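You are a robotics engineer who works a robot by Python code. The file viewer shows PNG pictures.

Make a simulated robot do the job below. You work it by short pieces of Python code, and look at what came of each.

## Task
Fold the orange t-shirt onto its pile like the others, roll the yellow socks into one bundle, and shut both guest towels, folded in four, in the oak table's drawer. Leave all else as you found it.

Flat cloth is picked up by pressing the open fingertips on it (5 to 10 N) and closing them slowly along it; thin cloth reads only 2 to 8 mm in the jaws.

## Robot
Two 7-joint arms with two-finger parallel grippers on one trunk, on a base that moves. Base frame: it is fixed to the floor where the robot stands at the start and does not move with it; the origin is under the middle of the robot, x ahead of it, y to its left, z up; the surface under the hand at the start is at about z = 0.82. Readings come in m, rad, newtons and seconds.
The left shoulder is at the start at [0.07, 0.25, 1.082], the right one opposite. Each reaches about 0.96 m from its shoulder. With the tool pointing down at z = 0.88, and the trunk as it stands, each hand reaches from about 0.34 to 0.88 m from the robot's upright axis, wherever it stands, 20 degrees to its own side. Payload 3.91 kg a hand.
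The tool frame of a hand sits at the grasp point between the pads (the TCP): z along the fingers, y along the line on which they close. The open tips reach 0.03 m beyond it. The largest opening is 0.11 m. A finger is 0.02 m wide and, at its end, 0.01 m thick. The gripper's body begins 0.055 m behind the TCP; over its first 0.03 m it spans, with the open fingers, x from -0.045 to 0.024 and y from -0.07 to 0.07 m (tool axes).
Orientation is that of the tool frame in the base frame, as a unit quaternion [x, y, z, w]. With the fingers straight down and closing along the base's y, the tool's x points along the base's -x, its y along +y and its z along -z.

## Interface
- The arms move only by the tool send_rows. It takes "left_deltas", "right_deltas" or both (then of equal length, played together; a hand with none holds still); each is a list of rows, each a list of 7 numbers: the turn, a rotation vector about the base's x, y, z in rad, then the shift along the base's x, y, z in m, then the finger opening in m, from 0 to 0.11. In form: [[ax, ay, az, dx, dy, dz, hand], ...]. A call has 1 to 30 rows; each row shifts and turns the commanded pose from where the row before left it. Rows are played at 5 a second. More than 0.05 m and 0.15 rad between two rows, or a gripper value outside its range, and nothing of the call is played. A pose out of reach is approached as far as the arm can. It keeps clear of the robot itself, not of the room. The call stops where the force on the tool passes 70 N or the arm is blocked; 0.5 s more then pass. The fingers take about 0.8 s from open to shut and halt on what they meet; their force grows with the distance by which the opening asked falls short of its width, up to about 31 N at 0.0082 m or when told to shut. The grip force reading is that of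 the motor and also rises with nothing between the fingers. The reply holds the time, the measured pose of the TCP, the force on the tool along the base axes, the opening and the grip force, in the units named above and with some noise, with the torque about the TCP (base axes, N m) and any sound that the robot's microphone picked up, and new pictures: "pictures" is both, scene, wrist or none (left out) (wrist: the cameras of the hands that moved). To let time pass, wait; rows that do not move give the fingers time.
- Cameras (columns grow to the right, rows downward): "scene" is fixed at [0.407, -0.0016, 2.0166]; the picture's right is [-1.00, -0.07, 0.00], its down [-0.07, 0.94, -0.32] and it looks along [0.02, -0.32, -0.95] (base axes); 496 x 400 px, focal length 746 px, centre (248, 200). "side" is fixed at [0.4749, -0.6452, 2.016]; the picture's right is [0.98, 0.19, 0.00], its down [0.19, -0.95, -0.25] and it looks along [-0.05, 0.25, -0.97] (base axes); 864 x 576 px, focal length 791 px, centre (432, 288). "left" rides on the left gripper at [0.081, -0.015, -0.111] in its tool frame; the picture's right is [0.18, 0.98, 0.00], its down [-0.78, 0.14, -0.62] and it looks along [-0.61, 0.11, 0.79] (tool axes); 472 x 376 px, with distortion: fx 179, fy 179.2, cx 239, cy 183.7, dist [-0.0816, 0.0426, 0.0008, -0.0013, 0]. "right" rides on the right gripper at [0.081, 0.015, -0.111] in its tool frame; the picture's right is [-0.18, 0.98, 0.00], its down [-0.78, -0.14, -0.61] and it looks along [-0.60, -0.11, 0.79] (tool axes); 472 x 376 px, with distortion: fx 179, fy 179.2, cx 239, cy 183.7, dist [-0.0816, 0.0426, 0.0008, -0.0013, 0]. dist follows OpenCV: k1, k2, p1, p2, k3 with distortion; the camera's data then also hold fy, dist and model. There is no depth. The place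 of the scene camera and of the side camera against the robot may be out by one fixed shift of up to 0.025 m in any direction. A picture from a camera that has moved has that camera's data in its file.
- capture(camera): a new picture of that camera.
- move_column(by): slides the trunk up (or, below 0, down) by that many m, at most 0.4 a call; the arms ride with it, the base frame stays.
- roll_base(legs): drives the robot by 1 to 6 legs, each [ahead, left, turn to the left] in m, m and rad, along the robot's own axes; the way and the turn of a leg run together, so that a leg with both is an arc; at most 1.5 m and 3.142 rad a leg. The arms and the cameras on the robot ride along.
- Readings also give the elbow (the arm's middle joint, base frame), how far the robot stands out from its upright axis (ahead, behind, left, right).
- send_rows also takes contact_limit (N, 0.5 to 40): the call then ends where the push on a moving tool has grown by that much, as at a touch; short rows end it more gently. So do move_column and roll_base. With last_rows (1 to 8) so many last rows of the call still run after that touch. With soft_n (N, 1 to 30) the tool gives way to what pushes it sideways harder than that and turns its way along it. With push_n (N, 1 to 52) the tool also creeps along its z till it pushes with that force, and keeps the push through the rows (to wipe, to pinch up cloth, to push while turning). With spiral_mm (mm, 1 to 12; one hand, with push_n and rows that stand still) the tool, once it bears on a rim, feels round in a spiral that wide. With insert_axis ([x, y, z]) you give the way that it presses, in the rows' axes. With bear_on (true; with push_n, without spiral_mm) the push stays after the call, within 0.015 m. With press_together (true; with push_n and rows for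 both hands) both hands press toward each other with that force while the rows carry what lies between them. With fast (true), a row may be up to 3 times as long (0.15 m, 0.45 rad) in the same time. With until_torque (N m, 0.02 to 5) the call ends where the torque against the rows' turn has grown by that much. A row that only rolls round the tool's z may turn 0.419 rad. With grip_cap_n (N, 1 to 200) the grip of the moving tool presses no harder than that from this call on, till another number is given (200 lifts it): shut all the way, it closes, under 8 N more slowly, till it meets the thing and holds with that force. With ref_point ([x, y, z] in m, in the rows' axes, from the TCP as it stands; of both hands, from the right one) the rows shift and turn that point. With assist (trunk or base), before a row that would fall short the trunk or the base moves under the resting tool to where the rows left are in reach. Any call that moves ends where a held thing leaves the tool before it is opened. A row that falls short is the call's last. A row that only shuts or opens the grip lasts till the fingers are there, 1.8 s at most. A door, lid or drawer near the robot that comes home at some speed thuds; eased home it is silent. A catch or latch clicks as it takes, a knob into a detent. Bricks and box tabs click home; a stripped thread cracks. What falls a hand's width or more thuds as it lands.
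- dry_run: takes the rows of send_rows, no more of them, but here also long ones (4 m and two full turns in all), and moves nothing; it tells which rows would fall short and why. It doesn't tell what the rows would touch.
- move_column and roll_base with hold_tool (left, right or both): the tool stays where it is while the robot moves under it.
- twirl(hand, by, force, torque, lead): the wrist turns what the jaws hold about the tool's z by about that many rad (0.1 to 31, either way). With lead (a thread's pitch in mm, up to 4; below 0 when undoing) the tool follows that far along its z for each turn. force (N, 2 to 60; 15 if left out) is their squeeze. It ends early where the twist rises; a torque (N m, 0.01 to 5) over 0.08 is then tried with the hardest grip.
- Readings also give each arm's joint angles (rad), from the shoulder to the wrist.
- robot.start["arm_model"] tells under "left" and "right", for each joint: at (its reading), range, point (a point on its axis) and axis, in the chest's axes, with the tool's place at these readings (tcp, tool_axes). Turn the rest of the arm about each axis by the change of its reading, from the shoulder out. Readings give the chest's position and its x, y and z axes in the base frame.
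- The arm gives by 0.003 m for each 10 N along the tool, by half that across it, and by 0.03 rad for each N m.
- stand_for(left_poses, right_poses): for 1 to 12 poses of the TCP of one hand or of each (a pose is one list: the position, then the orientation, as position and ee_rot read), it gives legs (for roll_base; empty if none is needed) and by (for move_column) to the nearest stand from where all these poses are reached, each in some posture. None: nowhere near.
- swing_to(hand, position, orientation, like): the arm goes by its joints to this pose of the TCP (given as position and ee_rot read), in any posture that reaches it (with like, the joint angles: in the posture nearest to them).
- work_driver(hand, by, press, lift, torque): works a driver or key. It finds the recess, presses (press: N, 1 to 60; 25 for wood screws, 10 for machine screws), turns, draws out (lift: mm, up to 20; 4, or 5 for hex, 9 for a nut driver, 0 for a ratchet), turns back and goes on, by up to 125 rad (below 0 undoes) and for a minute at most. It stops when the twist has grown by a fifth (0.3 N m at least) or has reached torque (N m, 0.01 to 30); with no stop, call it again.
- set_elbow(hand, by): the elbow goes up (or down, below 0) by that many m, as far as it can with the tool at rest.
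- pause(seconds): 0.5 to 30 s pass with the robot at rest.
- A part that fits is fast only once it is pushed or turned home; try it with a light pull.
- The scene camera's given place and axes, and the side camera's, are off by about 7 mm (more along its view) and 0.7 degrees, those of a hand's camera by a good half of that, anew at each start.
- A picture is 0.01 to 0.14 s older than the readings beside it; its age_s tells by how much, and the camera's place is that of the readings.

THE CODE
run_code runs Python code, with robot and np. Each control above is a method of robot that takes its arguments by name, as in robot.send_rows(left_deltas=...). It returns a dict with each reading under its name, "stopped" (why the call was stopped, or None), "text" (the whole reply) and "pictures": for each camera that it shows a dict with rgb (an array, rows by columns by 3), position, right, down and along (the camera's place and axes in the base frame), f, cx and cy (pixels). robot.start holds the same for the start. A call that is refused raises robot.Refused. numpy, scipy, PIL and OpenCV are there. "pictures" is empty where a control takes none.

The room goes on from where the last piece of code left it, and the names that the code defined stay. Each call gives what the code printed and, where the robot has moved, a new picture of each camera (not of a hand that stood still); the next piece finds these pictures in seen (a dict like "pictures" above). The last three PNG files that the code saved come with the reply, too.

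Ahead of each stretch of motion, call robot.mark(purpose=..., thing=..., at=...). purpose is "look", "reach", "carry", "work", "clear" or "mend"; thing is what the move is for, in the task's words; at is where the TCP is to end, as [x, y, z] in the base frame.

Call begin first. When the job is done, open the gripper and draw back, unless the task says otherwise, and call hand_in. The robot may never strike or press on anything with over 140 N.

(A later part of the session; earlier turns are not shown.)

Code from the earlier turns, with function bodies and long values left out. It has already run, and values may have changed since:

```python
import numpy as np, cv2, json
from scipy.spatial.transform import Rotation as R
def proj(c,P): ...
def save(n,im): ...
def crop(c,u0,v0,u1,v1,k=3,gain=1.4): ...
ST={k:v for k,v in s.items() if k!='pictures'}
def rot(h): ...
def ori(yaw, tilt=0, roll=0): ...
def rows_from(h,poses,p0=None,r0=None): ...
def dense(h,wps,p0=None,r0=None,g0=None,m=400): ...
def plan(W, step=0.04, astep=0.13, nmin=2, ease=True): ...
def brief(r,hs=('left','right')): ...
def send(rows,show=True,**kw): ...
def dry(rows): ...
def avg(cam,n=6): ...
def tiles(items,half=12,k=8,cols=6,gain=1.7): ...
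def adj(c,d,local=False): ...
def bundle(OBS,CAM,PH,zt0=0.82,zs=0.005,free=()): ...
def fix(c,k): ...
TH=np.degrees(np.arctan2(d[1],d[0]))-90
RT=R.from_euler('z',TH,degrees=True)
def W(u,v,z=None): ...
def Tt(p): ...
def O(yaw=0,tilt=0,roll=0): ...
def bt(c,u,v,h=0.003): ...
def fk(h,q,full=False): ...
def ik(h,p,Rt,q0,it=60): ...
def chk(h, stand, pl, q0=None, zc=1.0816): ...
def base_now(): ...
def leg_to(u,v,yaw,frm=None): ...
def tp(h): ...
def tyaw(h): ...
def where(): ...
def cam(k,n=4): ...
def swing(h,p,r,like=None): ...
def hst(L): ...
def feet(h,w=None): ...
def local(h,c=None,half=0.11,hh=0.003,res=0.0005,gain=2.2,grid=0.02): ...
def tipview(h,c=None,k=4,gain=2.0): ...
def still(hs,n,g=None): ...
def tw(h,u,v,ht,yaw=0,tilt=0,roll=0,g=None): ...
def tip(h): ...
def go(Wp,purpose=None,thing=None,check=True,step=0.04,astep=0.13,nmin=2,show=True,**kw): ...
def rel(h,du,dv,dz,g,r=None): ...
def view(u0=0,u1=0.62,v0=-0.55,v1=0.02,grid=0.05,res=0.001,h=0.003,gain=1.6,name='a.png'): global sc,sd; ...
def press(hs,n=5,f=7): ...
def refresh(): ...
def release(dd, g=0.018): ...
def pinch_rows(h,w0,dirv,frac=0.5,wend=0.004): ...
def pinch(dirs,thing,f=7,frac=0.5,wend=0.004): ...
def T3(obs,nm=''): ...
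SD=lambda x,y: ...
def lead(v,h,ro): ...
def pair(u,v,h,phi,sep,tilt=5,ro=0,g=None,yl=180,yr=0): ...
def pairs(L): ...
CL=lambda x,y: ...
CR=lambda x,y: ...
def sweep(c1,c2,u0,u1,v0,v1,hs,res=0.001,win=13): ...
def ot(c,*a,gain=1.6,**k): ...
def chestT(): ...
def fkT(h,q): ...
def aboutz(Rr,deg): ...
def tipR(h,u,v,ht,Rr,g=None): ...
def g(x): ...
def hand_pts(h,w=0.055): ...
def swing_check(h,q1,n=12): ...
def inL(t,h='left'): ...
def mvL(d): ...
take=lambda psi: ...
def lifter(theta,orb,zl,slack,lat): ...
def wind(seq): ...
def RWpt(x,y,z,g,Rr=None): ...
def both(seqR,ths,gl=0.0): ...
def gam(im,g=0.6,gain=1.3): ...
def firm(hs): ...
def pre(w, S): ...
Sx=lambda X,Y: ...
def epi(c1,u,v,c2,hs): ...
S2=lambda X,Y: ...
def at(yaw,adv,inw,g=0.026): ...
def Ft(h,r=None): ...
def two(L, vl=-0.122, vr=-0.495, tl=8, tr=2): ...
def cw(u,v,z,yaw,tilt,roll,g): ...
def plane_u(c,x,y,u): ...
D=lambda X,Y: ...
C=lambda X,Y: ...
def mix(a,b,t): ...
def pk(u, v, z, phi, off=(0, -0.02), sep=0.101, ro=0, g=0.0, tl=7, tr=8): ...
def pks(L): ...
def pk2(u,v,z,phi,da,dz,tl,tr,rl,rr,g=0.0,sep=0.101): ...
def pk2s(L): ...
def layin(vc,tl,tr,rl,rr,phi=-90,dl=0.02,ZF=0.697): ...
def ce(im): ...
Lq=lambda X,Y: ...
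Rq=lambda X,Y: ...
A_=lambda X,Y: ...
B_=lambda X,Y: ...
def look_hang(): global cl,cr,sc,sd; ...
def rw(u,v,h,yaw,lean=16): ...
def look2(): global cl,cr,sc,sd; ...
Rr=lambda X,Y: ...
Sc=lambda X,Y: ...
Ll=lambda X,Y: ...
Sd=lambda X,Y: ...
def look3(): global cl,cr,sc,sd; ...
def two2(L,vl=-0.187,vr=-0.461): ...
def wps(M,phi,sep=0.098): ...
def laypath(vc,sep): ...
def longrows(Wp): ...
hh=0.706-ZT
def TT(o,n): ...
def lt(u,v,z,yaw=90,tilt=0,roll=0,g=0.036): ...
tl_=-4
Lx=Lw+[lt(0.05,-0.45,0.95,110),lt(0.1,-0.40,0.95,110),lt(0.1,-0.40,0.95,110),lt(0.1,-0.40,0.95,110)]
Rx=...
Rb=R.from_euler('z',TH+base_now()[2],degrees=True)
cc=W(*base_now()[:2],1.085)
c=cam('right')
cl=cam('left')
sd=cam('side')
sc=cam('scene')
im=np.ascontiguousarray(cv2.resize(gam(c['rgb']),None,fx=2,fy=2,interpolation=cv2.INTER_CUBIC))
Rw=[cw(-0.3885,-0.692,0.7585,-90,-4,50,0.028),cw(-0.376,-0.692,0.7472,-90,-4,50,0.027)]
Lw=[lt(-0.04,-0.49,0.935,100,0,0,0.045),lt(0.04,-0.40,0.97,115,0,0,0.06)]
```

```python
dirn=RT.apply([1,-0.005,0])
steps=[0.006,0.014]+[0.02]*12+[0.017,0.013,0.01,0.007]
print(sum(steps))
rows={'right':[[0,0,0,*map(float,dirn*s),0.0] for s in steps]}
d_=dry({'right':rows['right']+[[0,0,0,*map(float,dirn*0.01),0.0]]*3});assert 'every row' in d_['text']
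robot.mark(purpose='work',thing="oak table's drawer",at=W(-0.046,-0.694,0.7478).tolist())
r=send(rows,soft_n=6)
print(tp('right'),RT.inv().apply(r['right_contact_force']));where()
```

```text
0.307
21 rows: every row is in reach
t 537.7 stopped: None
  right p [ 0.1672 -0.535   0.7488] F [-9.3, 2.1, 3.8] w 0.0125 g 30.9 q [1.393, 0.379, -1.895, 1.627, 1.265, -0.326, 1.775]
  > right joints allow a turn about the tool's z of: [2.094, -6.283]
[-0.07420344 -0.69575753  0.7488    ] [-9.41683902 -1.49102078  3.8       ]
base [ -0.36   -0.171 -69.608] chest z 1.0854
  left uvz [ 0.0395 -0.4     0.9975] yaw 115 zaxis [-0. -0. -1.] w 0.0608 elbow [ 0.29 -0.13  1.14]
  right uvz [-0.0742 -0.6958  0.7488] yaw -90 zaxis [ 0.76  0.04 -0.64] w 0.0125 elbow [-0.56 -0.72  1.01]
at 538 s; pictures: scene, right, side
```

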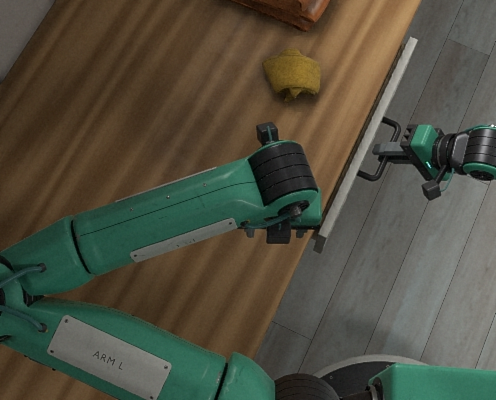

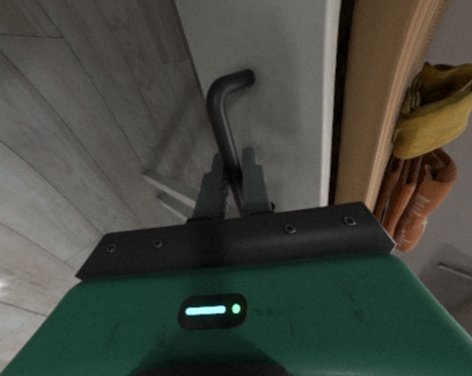

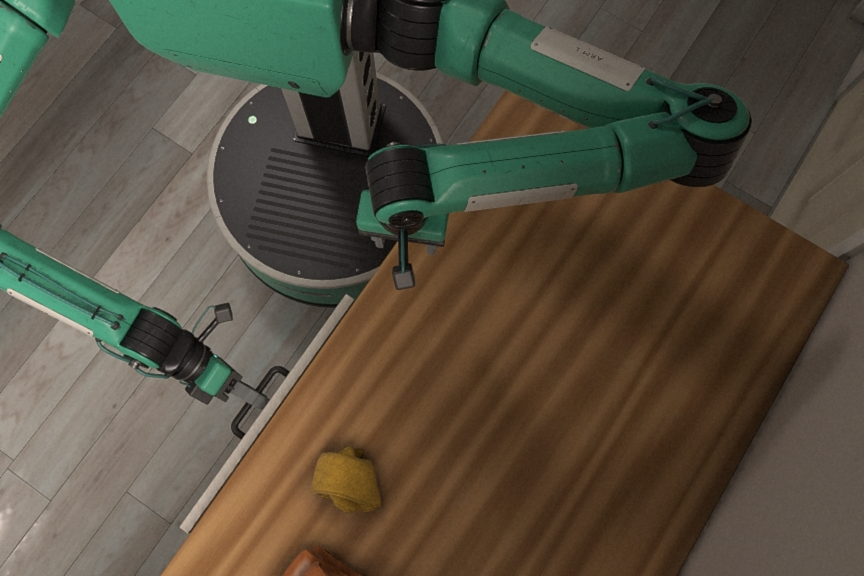

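```python
rows={'right':[[0,0,0,*map(float,dirn*0.005),0.0] for i in range(8)]}
r=send(rows,contact_limit=11)
print(tp('right'),RT.inv().apply(r['right_contact_force']))
```

```text
t 539.8 stopped: stopped in row 8 (right hand): the force on the tool changed by as much as was asked; the commanded pose now lies on the row's line, as far along as the tool got
  right p [ 0.193  -0.5458  0.7488] F [-3.4, -3.4, 3.4] w 0.0125 g 31.1 q [1.381, 0.318, -1.874, 1.562, 1.283, -0.339, 1.758]
  > right joints allow a turn about the tool's z of: [1.92, -6.283]
  > heard: thud
  > stopped in row 8 (right hand): the force on the tool changed by as much as was asked; the commanded pose now lies on the row's line, as far along as the tool got
[-0.04623837 -0.69624214  0.7488    ] [-1.90024482 -4.41690725  3.4       ]
at 540 s; pictures: scene, right, side
```

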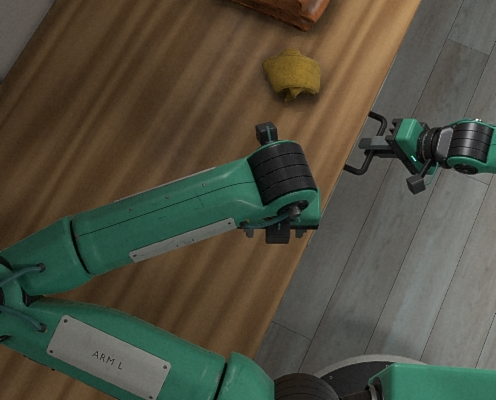

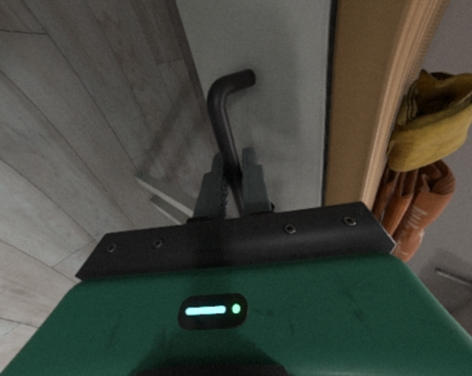

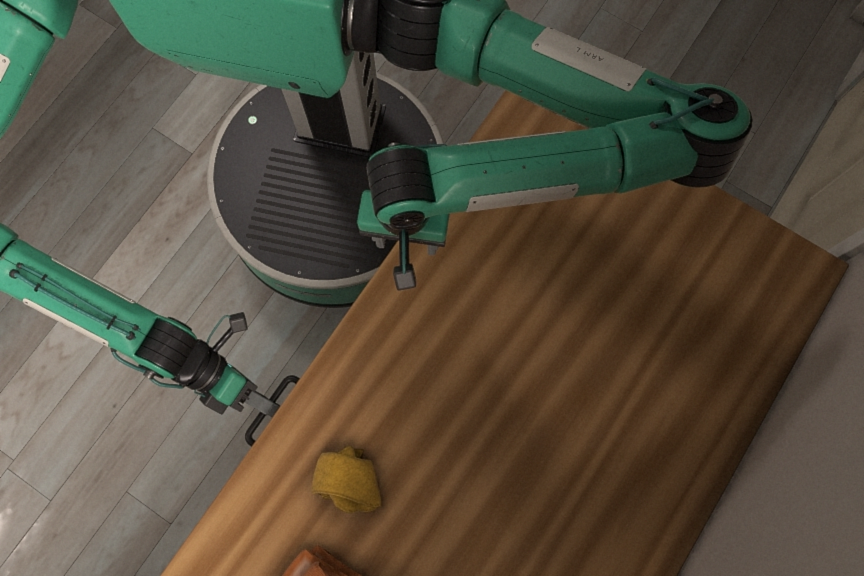

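```python
t0=tp('right')
Rw=[cw(t0[0]-0.031,-0.696,t0[2]+0.026,-90,-4,50,0.03),cw(-0.13,-0.69,0.84,-90,-2,42,0.045),cw(-0.18,-0.68,0.95,-90,0,25,0.07)]
robot.mark(purpose='clear',thing="oak table's drawer",at=Rw[-1][0].tolist())
release({'right':[0,0,0]},g=0.028)
r=go({'right':Rw},step=0.035)
sd=cam('side',8);sc=cam('scene',8);c=cam('right',6)
save('a.png',hst([ot(x,-0.1,0.62,-1.05,-0.45,h=0.03,res=0.0012,grid=0.05,gain=1.7) for x in(sd,sc)]))
save('b.png',cv2.resize(gam(c['rgb']),None,fx=2,fy=2,interpolation=cv2.INTER_CUBIC))
s0=robot.start['pictures']
save('c.png',hst([gam(s0['side']['rgb'],0.8,1.2),gam(sd['rgb'],0.8,1.2)]))
```

```text
released [('right', 0.0281, 0.0)]
t 543.3 stopped: None
  right p [ 0.0761 -0.4791  0.9499] F [0.4, 0.0, -0.4] w 0.0707 g 0.0 q [1.855, 0.534, -1.808, 1.939, 1.695, -0.967, 1.765]
  > right joints allow a turn about the tool's z of: [1.222, -4.712]
at 543 s; pictures: scene, right, side, a.png, b.png, c.png
```

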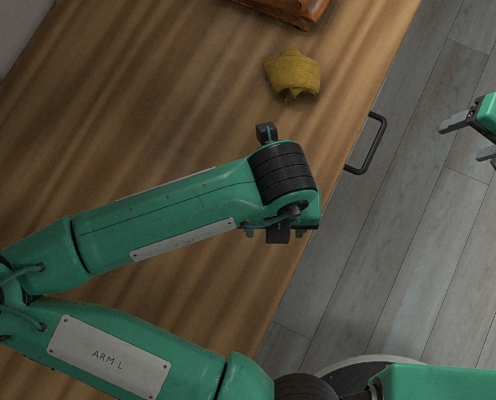

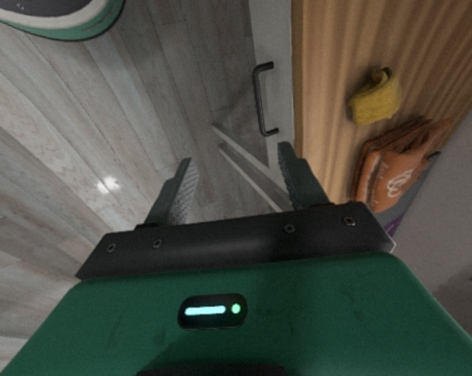

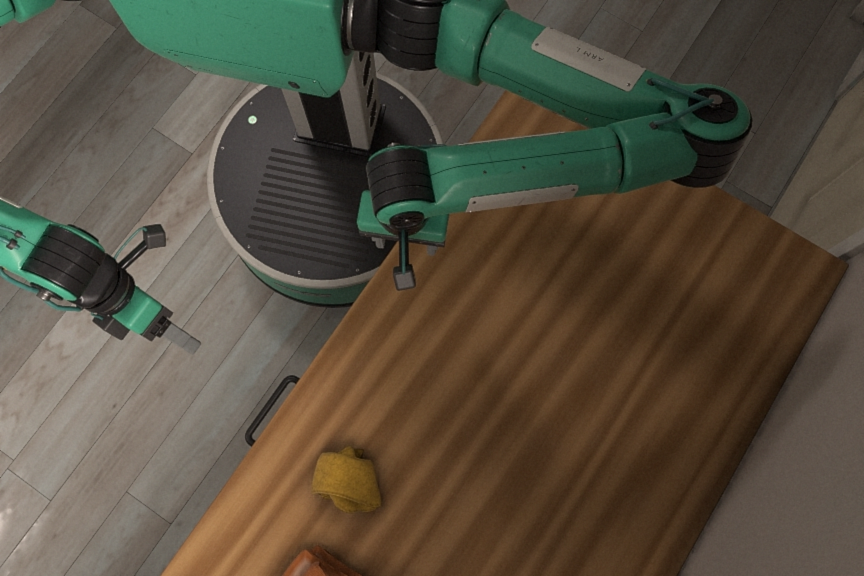

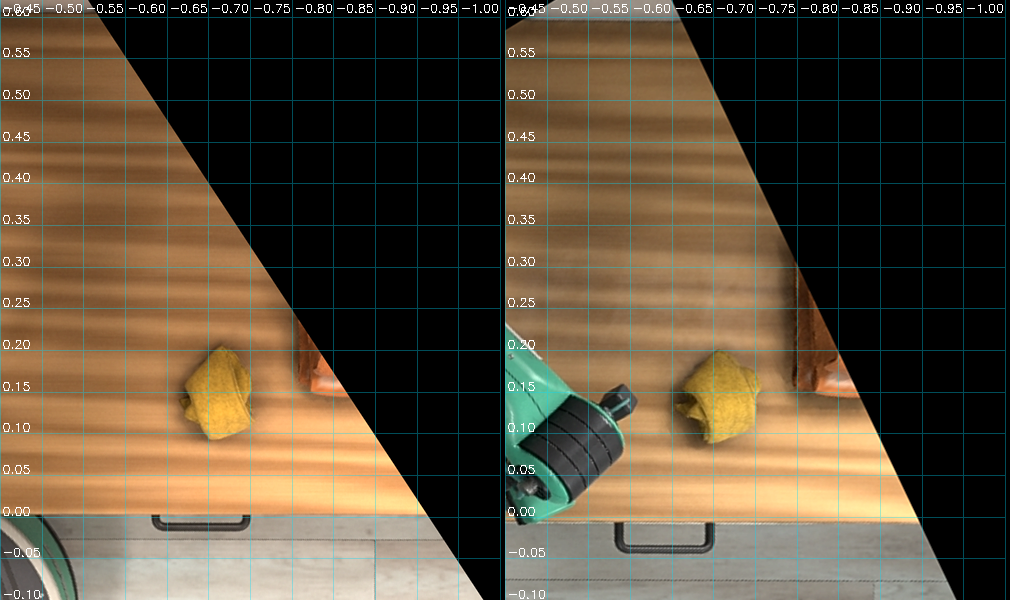

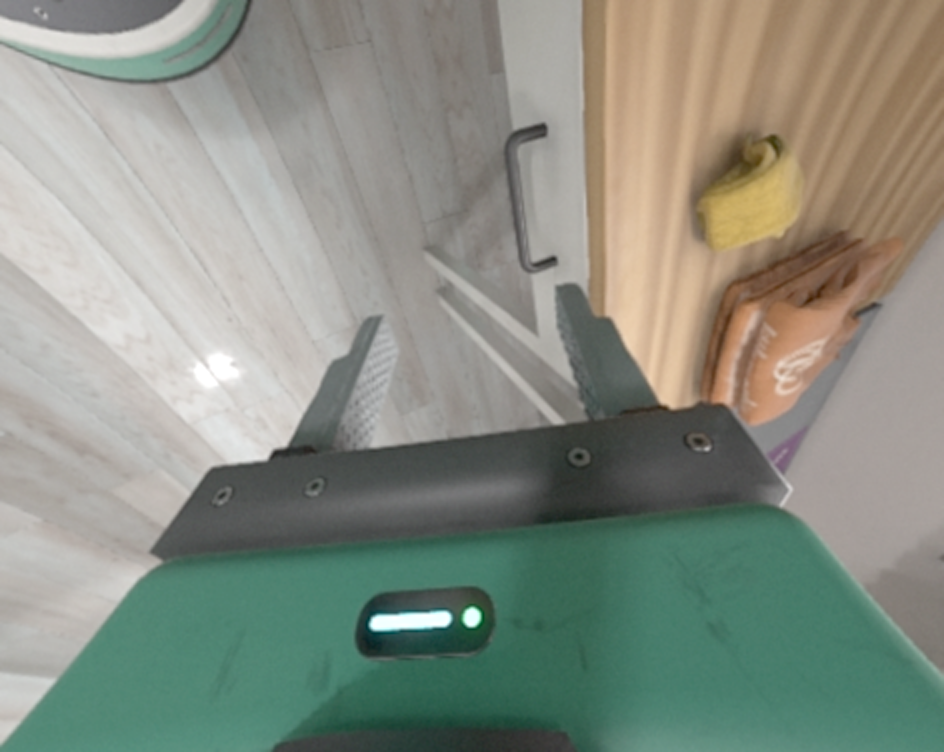

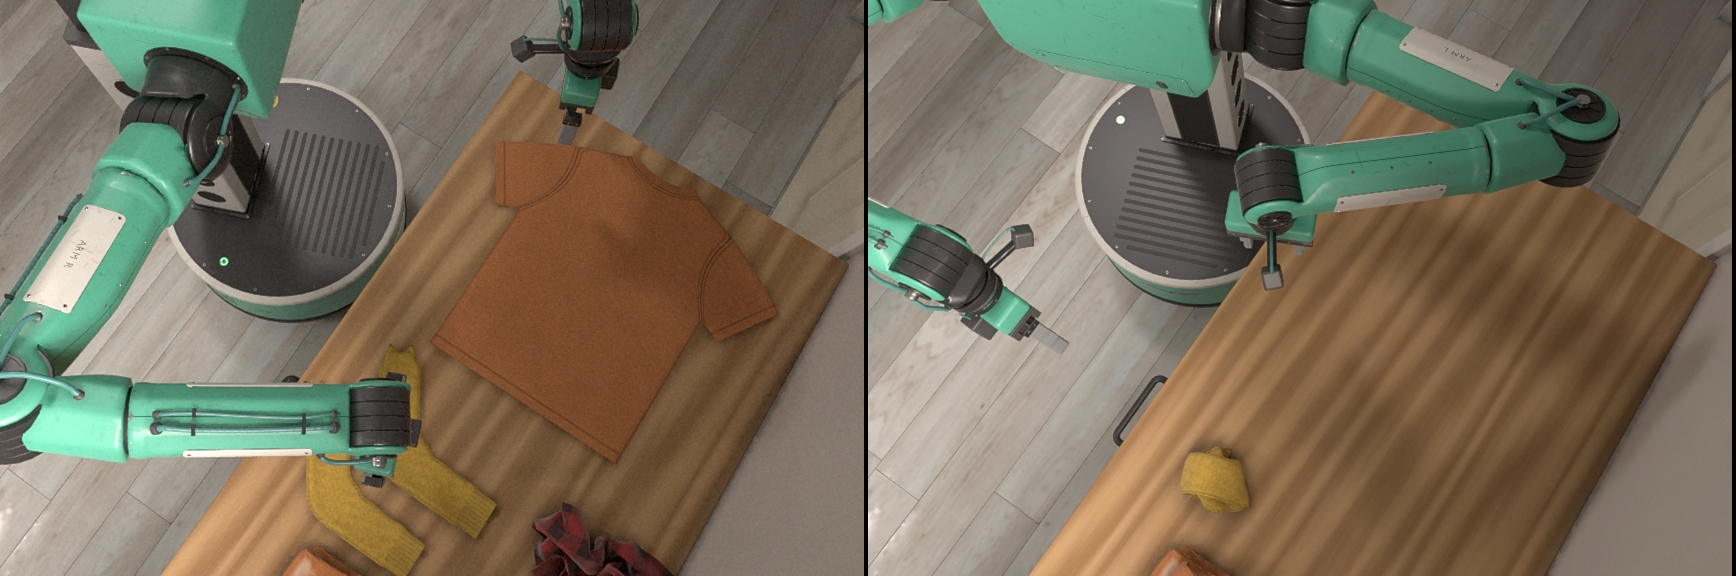

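```python
c=cam('right',16);sd=cam('side',8);sc=cam('scene',8)
save('a.png',gam(crop(c,335,50,465,225,k=6,gain=1.0),0.7,1.3))
save('b.png',hst([gam(crop(s0['side'],230,350,350,460,k=4,gain=1.0)),gam(crop(sd,230,350,350,460,k=4,gain=1.0)),gam(crop(s0['scene'],310,90,410,200,k=4,gain=1.0)),gam(crop(sc,310,90,410,200,k=4,gain=1.0))]))
where()
```

```text
base [ -0.36   -0.171 -69.608] chest z 1.0864
  left uvz [ 0.0402 -0.4001  0.9972] yaw 115 zaxis [-0. -0. -1.] w 0.0608 elbow [ 0.29 -0.13  1.15]
  right uvz [-0.1795 -0.6775  0.9499] yaw -91 zaxis [ 0.43  0.   -0.9 ] w 0.0707 elbow [-0.63 -0.71  1.18]
at 543 s; pictures: a.png, b.png
```

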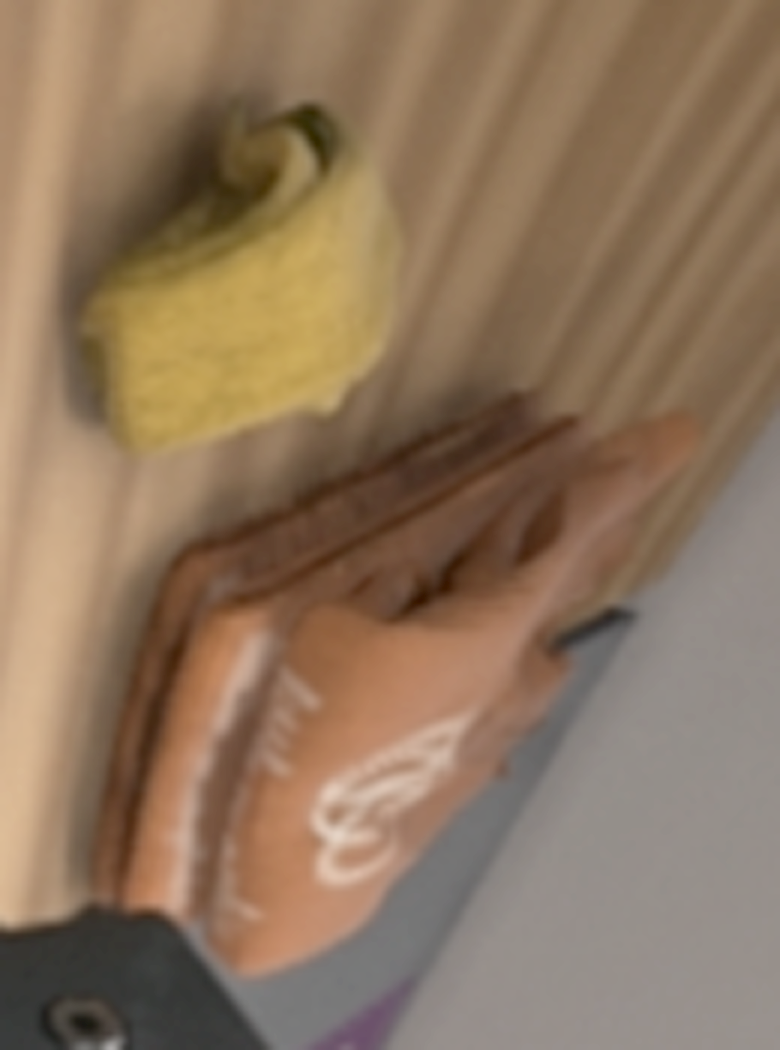

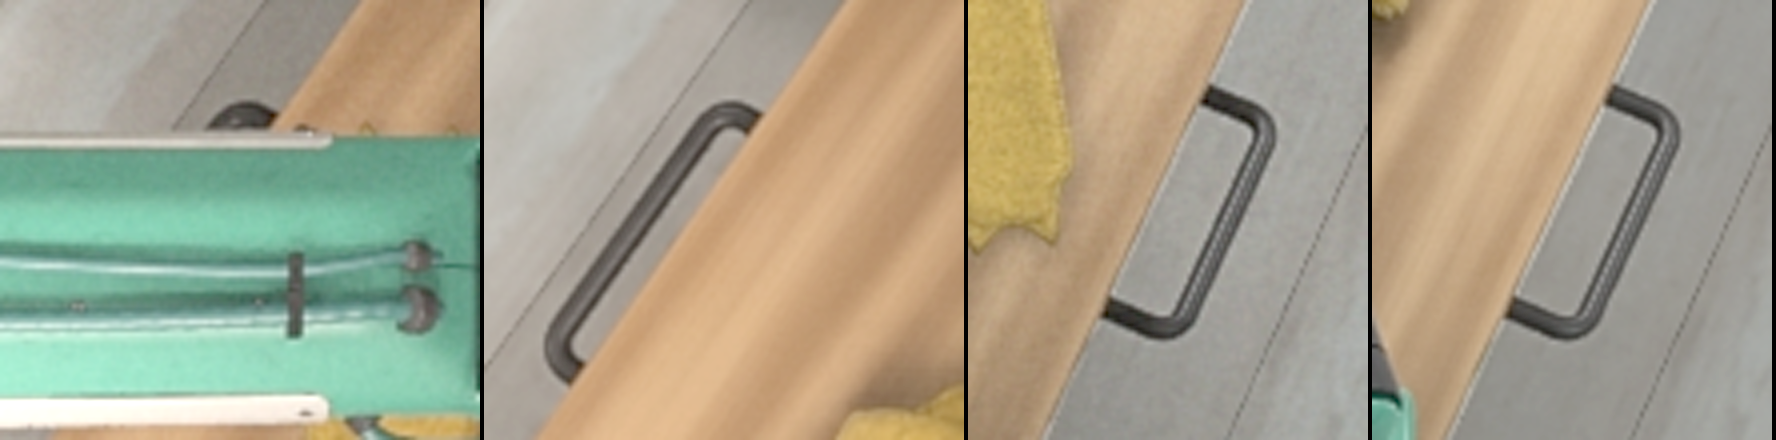

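Request:
hand_in()

```text
Handed in.
```

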